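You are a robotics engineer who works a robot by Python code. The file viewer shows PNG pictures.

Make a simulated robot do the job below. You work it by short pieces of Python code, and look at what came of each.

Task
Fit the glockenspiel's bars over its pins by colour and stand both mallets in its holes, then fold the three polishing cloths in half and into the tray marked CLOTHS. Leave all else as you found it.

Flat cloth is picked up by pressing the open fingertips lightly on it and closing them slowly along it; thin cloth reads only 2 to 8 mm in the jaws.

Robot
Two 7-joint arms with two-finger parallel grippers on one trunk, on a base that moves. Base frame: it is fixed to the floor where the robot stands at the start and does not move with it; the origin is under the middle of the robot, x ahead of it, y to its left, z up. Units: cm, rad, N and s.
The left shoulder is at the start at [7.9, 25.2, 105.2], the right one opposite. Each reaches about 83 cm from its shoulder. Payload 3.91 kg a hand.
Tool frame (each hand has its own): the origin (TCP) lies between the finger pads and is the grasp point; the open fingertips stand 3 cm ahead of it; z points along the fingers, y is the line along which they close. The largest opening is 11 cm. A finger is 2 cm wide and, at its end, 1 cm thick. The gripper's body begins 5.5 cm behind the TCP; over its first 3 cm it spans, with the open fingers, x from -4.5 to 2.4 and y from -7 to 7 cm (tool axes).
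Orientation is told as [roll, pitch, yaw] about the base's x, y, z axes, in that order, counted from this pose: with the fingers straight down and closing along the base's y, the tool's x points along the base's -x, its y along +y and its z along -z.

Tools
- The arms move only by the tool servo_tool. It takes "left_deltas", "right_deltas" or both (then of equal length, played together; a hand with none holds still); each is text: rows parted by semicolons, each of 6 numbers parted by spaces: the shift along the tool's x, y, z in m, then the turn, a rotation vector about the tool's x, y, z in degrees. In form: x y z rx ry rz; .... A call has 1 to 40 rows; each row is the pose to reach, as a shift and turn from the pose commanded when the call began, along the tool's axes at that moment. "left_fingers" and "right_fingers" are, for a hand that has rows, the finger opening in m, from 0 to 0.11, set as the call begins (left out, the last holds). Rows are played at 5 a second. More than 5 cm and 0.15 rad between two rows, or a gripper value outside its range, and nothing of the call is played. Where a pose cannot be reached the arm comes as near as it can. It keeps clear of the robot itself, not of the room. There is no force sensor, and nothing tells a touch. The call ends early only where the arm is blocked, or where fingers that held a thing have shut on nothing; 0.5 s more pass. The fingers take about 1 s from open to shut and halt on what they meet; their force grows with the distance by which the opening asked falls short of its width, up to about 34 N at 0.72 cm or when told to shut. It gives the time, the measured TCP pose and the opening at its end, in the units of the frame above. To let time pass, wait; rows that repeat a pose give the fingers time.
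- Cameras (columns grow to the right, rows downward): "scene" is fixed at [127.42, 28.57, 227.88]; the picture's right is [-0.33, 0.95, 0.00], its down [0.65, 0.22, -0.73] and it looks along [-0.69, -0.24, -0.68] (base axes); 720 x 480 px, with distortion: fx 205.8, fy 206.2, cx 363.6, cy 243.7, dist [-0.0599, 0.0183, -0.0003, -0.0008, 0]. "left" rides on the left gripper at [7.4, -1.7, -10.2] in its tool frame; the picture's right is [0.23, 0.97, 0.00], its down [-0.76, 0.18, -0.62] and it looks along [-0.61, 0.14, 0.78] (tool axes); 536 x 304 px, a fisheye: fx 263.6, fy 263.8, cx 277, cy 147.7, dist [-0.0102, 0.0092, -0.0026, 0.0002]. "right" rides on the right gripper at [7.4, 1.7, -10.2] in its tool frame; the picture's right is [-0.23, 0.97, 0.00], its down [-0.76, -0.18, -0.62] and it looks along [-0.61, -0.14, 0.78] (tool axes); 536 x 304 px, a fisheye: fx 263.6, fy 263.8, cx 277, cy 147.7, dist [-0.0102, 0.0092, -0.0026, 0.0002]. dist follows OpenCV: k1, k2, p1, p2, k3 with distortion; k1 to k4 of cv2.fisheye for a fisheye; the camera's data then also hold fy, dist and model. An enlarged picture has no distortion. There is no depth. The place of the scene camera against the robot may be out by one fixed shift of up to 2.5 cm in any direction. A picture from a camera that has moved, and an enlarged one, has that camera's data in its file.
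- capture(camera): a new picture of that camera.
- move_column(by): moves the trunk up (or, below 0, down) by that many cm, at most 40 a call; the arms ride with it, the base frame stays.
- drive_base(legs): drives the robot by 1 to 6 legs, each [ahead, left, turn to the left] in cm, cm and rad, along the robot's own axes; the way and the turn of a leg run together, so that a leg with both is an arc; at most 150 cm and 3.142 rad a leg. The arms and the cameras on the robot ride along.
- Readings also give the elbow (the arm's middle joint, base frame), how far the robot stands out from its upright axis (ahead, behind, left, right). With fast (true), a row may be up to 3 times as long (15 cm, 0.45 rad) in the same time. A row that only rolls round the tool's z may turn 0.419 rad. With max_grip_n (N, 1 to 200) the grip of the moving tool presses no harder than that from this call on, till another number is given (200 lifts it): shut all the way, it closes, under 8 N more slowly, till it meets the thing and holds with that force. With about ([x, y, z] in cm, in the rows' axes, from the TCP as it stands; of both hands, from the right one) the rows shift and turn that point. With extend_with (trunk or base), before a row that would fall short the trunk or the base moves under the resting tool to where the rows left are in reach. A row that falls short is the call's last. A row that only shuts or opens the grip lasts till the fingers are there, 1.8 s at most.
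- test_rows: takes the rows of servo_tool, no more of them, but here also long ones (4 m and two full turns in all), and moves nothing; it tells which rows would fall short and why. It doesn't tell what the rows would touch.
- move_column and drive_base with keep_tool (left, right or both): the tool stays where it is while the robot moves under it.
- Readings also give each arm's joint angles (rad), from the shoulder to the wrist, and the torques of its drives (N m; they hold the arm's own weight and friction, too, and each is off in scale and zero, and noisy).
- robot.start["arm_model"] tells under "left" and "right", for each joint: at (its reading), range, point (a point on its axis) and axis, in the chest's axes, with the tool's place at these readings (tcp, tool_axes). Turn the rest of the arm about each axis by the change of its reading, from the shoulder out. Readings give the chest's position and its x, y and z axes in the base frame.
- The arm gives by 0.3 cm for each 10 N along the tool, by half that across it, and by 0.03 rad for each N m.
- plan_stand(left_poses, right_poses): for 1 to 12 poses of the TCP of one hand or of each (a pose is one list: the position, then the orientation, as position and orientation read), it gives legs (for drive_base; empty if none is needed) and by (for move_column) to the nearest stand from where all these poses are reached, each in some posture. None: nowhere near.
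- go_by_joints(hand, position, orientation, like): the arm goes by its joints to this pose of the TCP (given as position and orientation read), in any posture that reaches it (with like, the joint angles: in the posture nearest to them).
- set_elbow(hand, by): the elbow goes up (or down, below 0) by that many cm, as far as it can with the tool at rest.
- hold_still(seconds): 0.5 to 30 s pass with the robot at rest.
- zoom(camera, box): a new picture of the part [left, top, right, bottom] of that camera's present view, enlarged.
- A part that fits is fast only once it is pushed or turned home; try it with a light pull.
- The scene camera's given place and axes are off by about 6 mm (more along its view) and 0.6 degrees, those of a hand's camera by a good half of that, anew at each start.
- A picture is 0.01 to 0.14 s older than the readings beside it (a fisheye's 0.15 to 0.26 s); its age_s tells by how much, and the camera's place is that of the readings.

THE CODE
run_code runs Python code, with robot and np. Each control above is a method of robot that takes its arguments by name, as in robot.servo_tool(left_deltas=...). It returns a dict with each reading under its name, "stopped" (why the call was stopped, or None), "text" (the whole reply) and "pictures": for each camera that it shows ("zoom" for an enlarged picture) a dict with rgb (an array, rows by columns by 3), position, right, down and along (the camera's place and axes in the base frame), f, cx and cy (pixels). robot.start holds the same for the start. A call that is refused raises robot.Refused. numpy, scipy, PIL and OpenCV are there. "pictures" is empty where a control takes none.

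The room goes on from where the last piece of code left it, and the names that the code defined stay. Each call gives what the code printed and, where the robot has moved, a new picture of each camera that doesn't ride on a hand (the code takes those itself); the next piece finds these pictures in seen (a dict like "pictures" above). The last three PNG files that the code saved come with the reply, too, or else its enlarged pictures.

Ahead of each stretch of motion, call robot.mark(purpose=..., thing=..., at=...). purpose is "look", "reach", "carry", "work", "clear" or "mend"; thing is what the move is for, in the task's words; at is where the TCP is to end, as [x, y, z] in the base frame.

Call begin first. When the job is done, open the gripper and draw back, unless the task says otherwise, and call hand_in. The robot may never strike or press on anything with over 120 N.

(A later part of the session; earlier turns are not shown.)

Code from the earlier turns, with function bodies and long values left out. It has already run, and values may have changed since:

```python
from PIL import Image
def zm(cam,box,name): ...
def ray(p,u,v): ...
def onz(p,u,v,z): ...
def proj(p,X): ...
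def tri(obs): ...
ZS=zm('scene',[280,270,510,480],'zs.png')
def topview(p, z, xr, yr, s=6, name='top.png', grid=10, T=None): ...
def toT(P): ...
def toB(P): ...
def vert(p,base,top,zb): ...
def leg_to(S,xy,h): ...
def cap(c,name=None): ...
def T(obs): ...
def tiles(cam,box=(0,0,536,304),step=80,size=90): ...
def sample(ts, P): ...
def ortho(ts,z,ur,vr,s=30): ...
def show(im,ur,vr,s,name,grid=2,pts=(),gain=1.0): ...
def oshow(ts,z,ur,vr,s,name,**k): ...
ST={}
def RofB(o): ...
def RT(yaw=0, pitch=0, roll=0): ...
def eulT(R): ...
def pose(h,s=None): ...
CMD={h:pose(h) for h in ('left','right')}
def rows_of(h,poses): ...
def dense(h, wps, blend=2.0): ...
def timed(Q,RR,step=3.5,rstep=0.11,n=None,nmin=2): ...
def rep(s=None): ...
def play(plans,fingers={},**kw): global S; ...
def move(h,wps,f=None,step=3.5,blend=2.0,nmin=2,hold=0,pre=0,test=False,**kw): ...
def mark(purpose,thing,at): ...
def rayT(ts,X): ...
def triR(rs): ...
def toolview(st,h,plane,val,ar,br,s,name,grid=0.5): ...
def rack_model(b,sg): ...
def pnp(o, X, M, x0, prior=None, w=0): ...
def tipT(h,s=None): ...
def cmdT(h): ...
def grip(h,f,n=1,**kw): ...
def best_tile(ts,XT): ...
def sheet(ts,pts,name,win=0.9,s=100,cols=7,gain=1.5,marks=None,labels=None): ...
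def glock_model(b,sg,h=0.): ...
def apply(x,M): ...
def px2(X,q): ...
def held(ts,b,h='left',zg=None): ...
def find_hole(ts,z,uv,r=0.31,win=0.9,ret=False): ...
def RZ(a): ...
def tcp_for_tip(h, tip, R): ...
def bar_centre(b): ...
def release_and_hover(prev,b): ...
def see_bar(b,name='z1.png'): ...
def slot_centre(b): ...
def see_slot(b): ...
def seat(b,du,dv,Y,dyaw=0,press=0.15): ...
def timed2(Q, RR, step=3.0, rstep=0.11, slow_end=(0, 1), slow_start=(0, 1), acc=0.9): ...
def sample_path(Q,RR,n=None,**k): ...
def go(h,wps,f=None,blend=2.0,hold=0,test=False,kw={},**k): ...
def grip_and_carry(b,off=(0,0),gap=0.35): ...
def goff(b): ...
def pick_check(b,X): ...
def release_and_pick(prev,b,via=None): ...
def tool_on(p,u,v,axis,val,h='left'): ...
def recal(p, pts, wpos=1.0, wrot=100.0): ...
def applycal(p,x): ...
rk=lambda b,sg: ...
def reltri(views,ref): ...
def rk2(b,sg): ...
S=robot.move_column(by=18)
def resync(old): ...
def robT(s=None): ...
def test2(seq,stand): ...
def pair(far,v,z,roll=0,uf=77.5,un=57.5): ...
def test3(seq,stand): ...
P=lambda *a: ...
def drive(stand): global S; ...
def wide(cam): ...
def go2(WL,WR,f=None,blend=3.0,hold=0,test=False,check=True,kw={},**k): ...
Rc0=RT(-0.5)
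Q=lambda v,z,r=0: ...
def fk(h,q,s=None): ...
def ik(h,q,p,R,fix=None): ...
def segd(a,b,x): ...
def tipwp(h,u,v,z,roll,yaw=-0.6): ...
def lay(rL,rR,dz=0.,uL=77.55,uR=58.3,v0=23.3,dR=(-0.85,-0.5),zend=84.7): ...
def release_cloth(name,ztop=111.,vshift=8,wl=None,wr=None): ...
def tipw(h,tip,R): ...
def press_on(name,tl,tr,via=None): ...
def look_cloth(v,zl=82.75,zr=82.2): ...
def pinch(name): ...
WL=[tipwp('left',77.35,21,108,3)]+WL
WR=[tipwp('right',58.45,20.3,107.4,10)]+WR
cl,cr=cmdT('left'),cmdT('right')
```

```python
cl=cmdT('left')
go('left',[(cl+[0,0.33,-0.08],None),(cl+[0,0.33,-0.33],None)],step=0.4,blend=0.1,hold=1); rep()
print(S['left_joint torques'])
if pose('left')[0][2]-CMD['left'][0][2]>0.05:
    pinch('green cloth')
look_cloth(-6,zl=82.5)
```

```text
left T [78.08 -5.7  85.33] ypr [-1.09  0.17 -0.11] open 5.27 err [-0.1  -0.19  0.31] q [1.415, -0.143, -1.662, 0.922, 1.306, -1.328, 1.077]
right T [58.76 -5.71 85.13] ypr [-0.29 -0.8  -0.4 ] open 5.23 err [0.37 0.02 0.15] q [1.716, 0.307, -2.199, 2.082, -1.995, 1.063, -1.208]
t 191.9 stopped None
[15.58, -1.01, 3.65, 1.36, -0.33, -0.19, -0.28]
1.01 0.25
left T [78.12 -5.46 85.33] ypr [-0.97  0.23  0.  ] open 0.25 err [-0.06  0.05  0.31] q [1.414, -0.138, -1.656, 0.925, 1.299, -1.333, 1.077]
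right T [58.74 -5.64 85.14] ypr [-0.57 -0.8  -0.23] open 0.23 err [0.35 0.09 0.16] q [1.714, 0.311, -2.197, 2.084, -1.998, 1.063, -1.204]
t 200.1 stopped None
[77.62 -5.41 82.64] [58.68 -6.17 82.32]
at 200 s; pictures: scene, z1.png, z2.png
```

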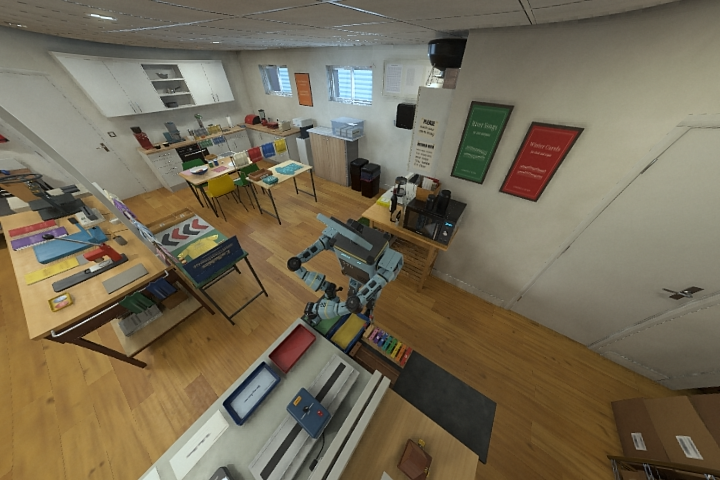

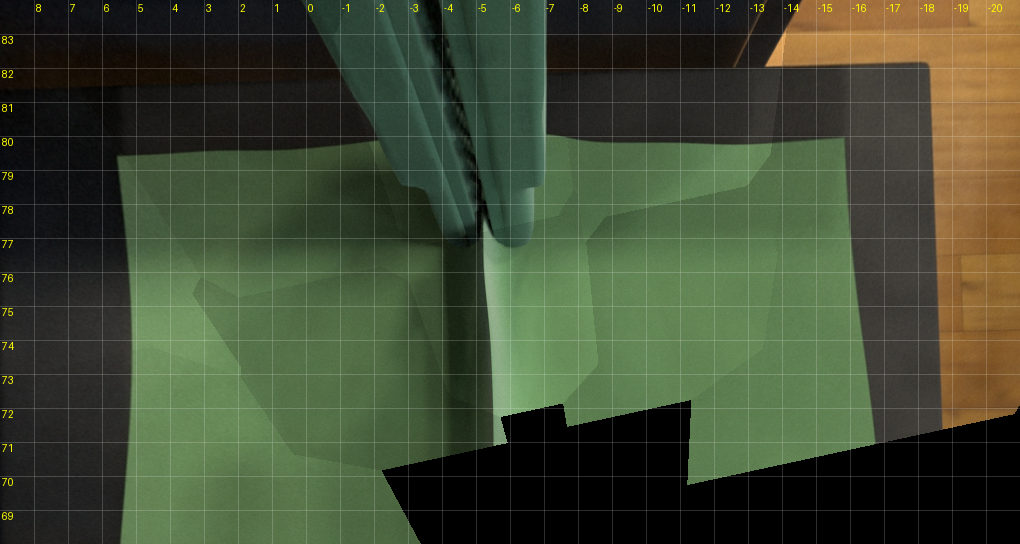

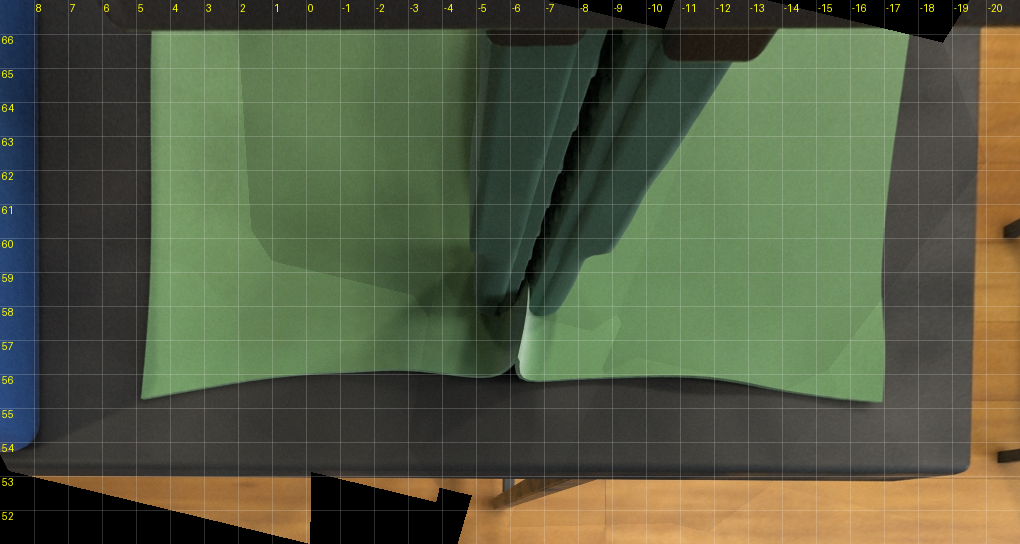

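```python
cl,cr=cmdT('left'),cmdT('right')
WL,WR=lay((4,10),(15,15),dz=0.8,uL=77.4,uR=58.3,v0=23.4,dR=(-0.7,-0.5))
mark('work','green cloth',WL[0][0])
r=go2([(cl+[0,0,19],None),tipwp('left',77.4,19,102,3),WL[0]],[(cr+[0,0,18.8],None),tipwp('right',58.3,18.3,101.5,12),WR[0]],step=3,slow_start=(3,1.2),blend=4,hold=1); rep()
a=zm('left',[190,0,370,160],'z1.png'); b=zm('right',[180,0,360,160],'z2.png')
Zs=zm('scene',[310,295,400,385],'z3.png')
```

```text
left T [ 78.02  23.86 101.95] ypr [-1.2   0.29  3.61] open 0.25 err [ 0.23  0.03 -0.06] q [1.677, 0.709, -1.525, 1.705, 1.457, -1.614, 0.956]
right T [ 58.52  23.18 101.65] ypr [-0.57 -0.52 14.9 ] open 0.23 err [ 0.23  0.05 -0.04] q [1.895, -0.278, -1.784, 1.571, -1.546, 1.08, -1.26]
t 204.8 stopped None
at 206 s; pictures: scene, z1.png, z2.png, z3.png
```

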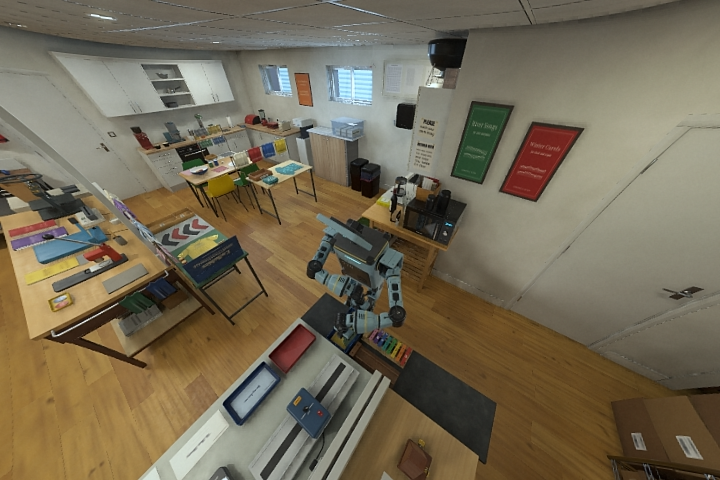

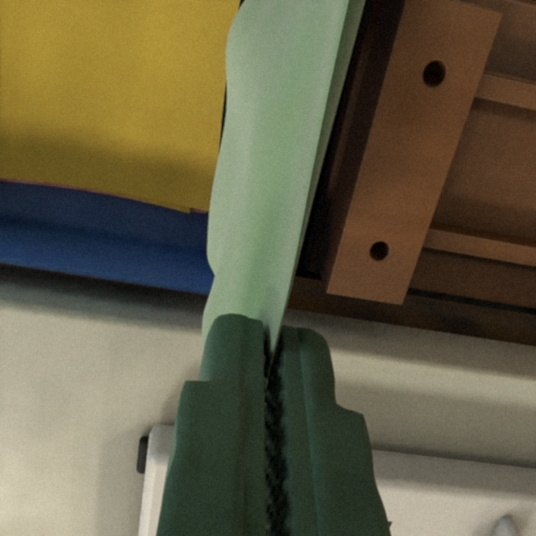

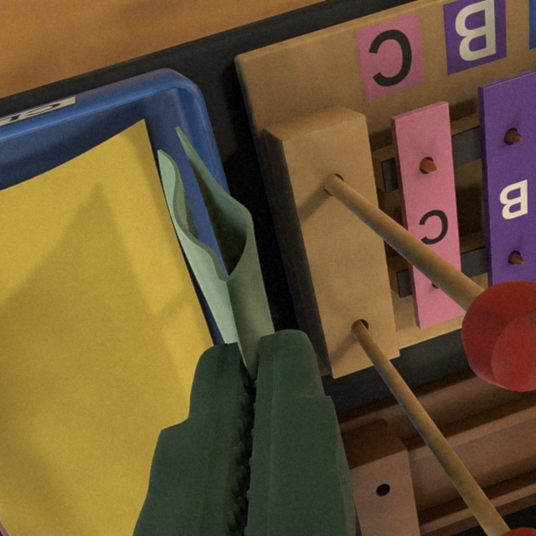

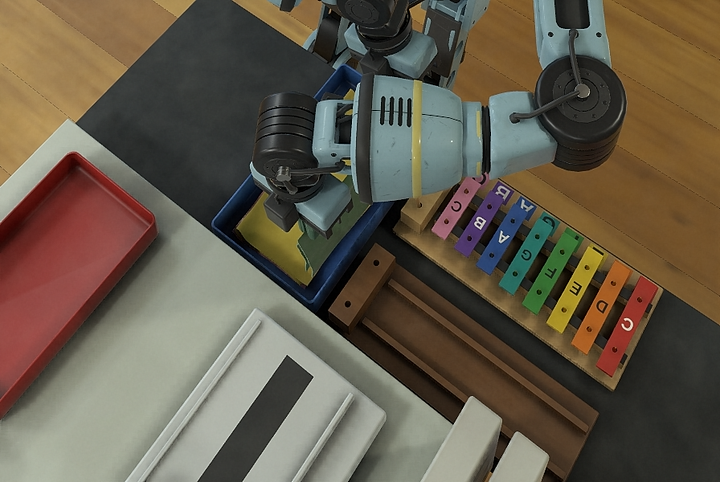

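```python
mark('carry','green cloth',WL[-1][0])
r=go2(WL[1:],WR[1:],step=1.3,blend=3,hold=1); rep(); print(toT(S['left_elbow']))
a=cap('left','z1.png'); b=cap('right','z2.png')
```

```text
left T [77.93 12.43 88.1 ] ypr [-0.97  0.23  9.68] open 0.25 err [ 0.15 -0.02 -0.07] q [1.48, 0.323, -1.663, 1.424, 1.241, -1.501, 1.119]
right T [58.59 12.08 87.83] ypr [-0.46 -0.69 14.67] open 0.23 err [ 0.29  0.05 -0.06] q [1.731, -0.054, -2.093, 1.815, -1.902, 0.853, -1.107]
t 209.4 stopped None
[ 62.57  34.86 114.38]
at 210 s; pictures: scene, z1.png, z2.png
```

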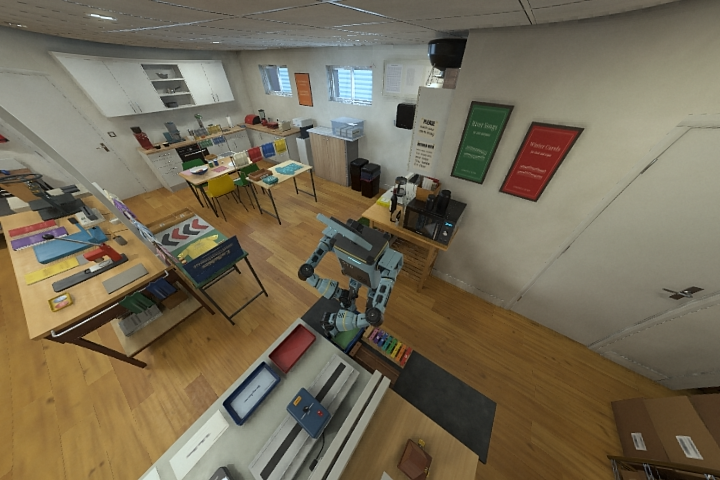

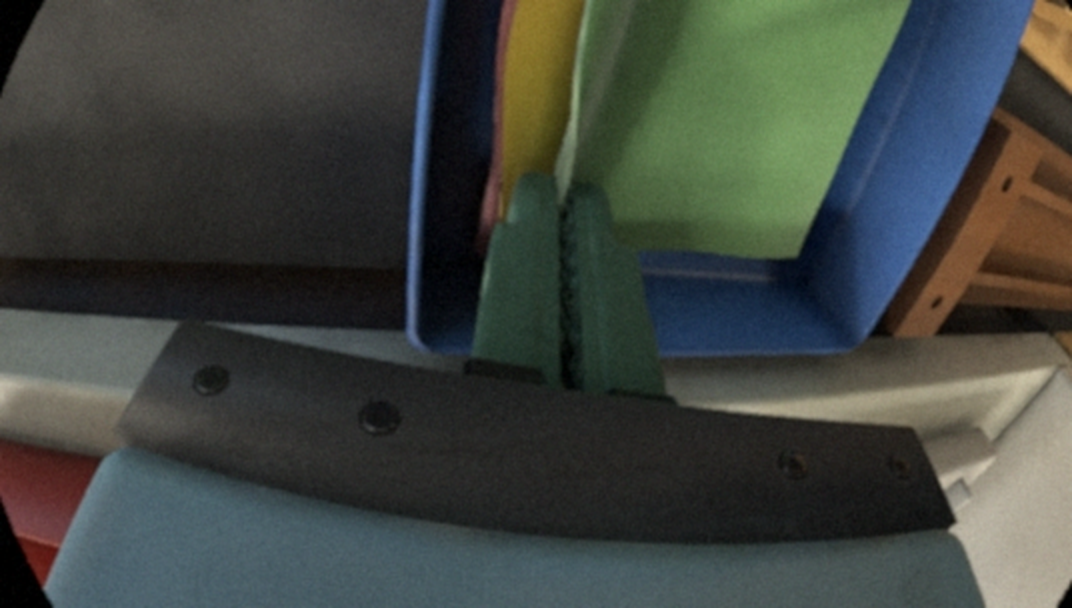

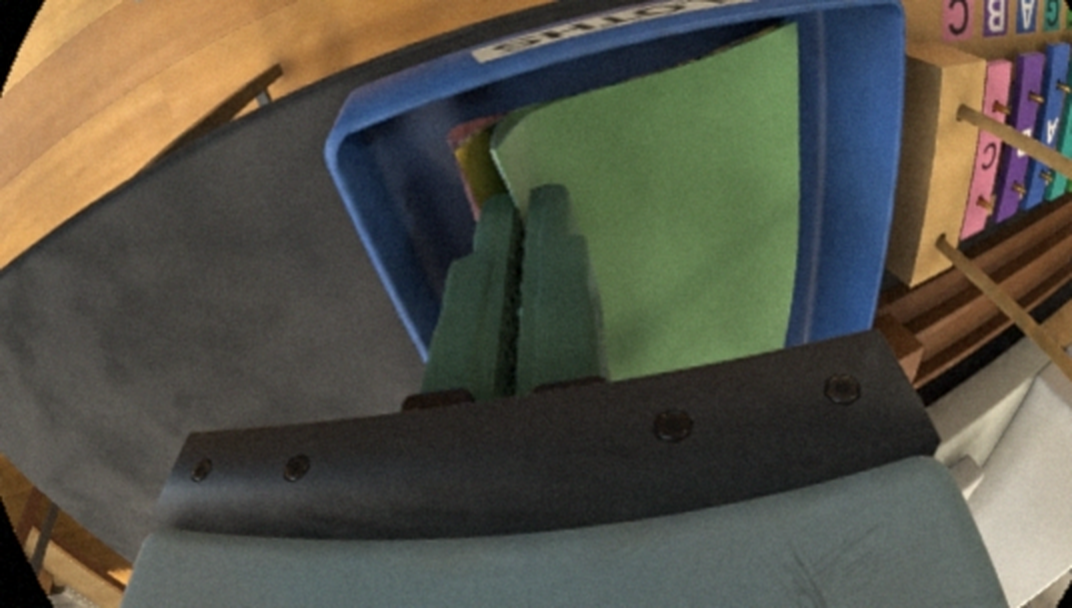

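```python
cl,cr=cmdT('left'),cmdT('right')
mark('clear','green cloth',[60,16,115])
play({'left':[CMD['left']],'right':[CMD['right']]},{'left':2.0,'right':2.0})
go2([(cl+[0,-0.9,1.2],None),(cl+[0,-1.0,6],None)],[(cr+[0,-0.9,1.2],None),(cr+[0,-1.2,6],None)],step=2,slow_start=(2,1.0),blend=1.5)
r=go2([([76,13,105],Rc0),([60,16,115],Rc0)],[([58,-3,104],Rc0),([58,-12,115],Rc0)],f=11,step=4,blend=6,hold=2); rep()
ST['Lf']=dict(S=S,ts=wide('left')); ST['Rf']=dict(S=S,ts=wide('right'))
oshow(ST['Lf']['ts'],83.6,(50,86),(2,36),26,'z1.png',grid=2);
Za=zm('scene',[315,300,385,370],'z2.png')
Zb=zm('scene',[350,315,415,390],'z3.png')
```

```text
left T [ 60.27  16.13 115.  ] ypr [-0.97  0.29 -0.  ] open 10.98 err [0.27 0.13 0.  ] q [1.85, 0.695, -1.293, 2.286, 1.834, -1.775, 1.593]
right T [ 58.11 -11.94 115.04] ypr [-0.52 -0.52  0.  ] open 11.0 err [0.11 0.06 0.04] q [2.388, 0.686, -1.822, 2.37, -1.141, 1.356, -1.539]
t 214.9 stopped None
at 215 s; pictures: scene, z1.png, z2.png, z3.png
```

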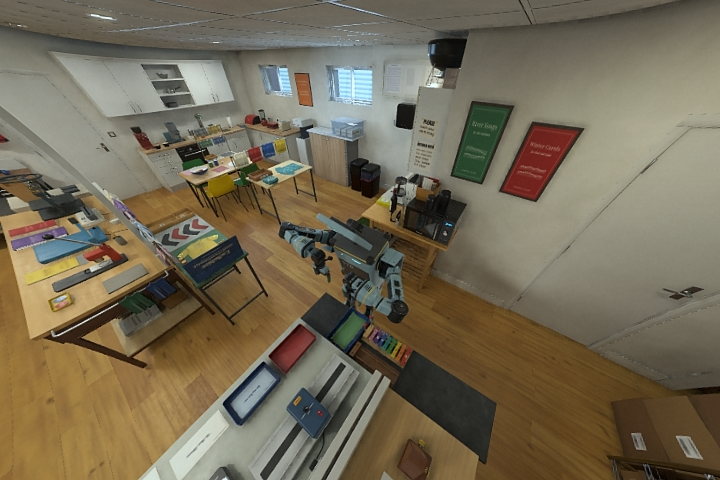

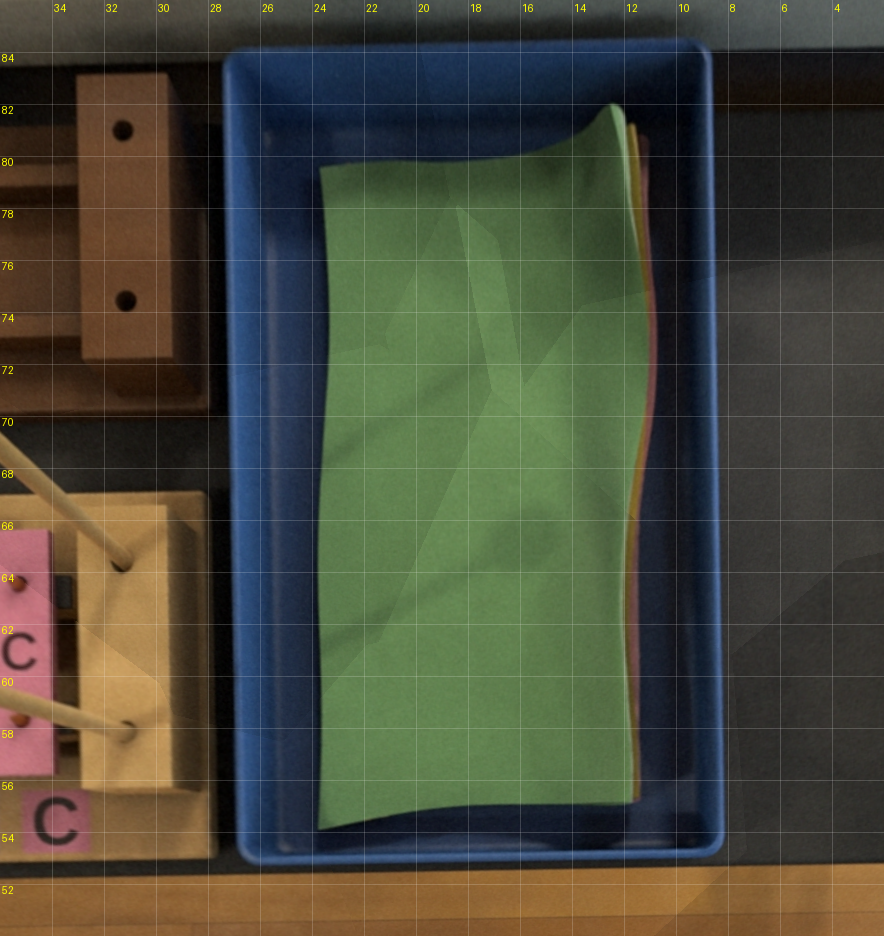

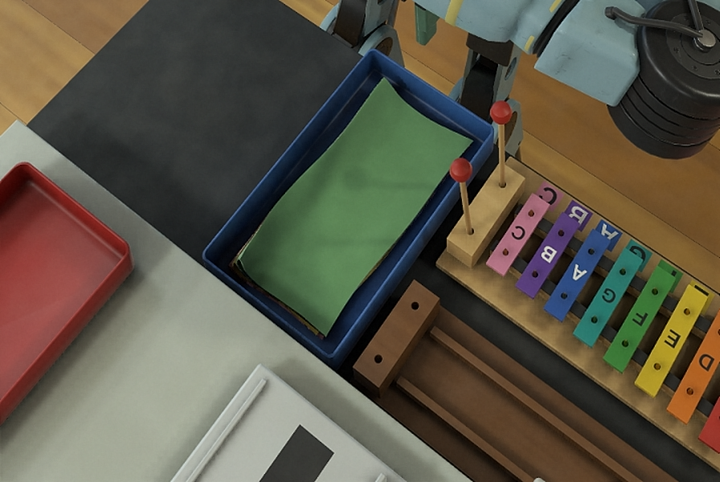

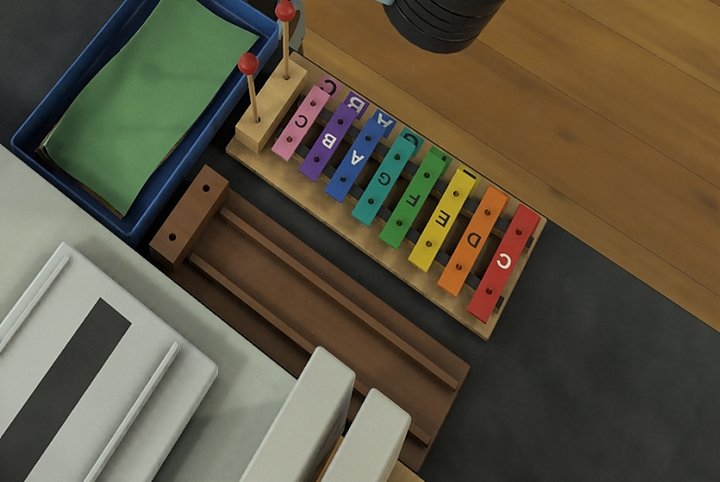

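```python
Zc1=zm('scene',[325,335,350,355],'z1.png')
pr=cap('right'); q=proj(pr,toB([80.5,11.5,85]))[0]; print(q)
x,y=int(min(q[0],490)),int(q[1])
Zr=zm('right',[x-45,y-45,x+45,y+45],'z2.png')
Zn=zm('scene',[280,270,510,480],'z3.png')
Image.fromarray(np.hstack([ZS['rgb'],Zn['rgb']])).save('z3.png')
```

```text
[418.94 113.97]
at 215 s; pictures: z1.png, z2.png, z3.png
```

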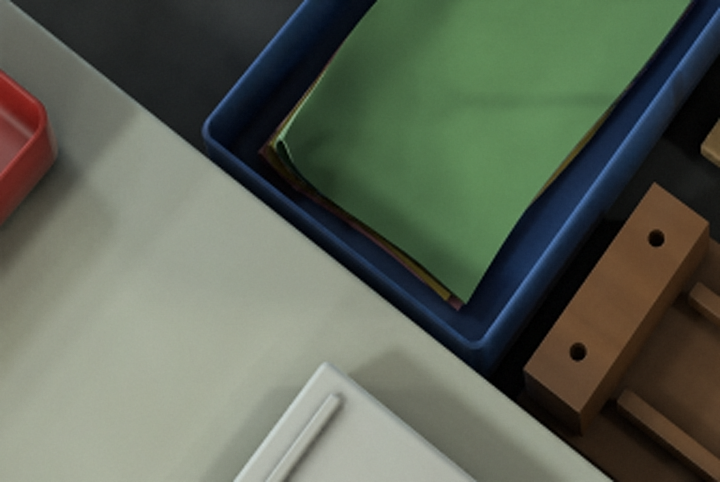

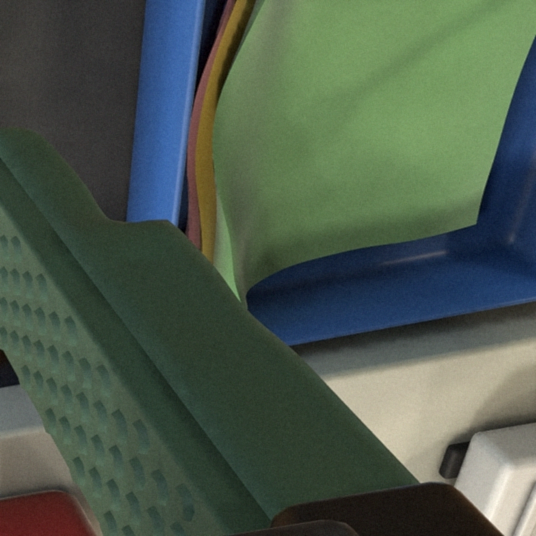

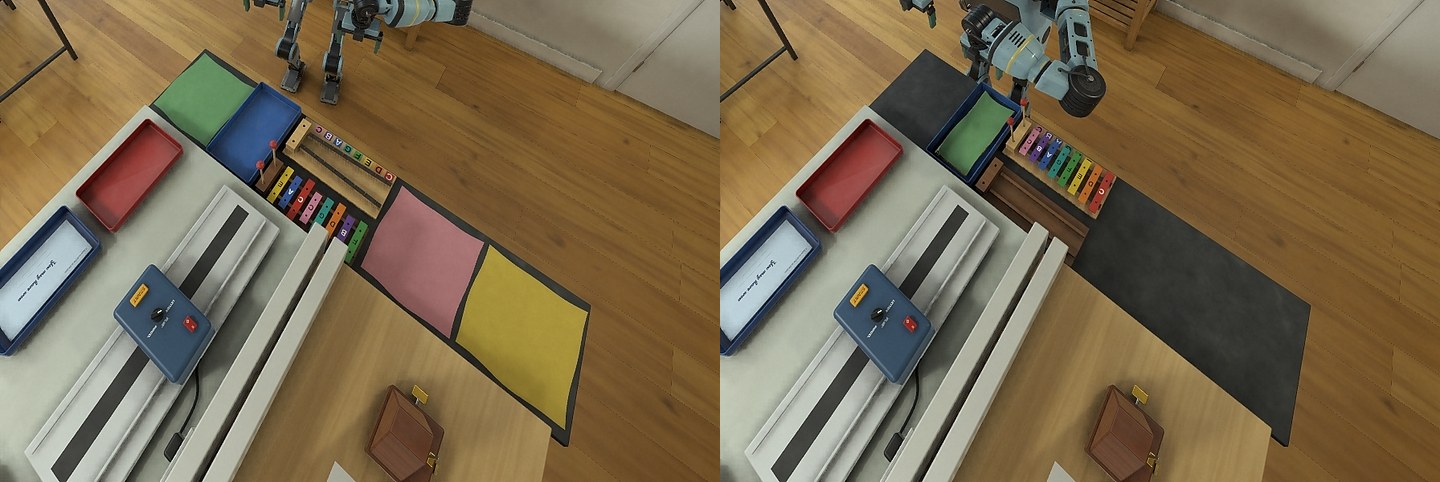

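Request:
hand_in()

```text
Handed in.
```

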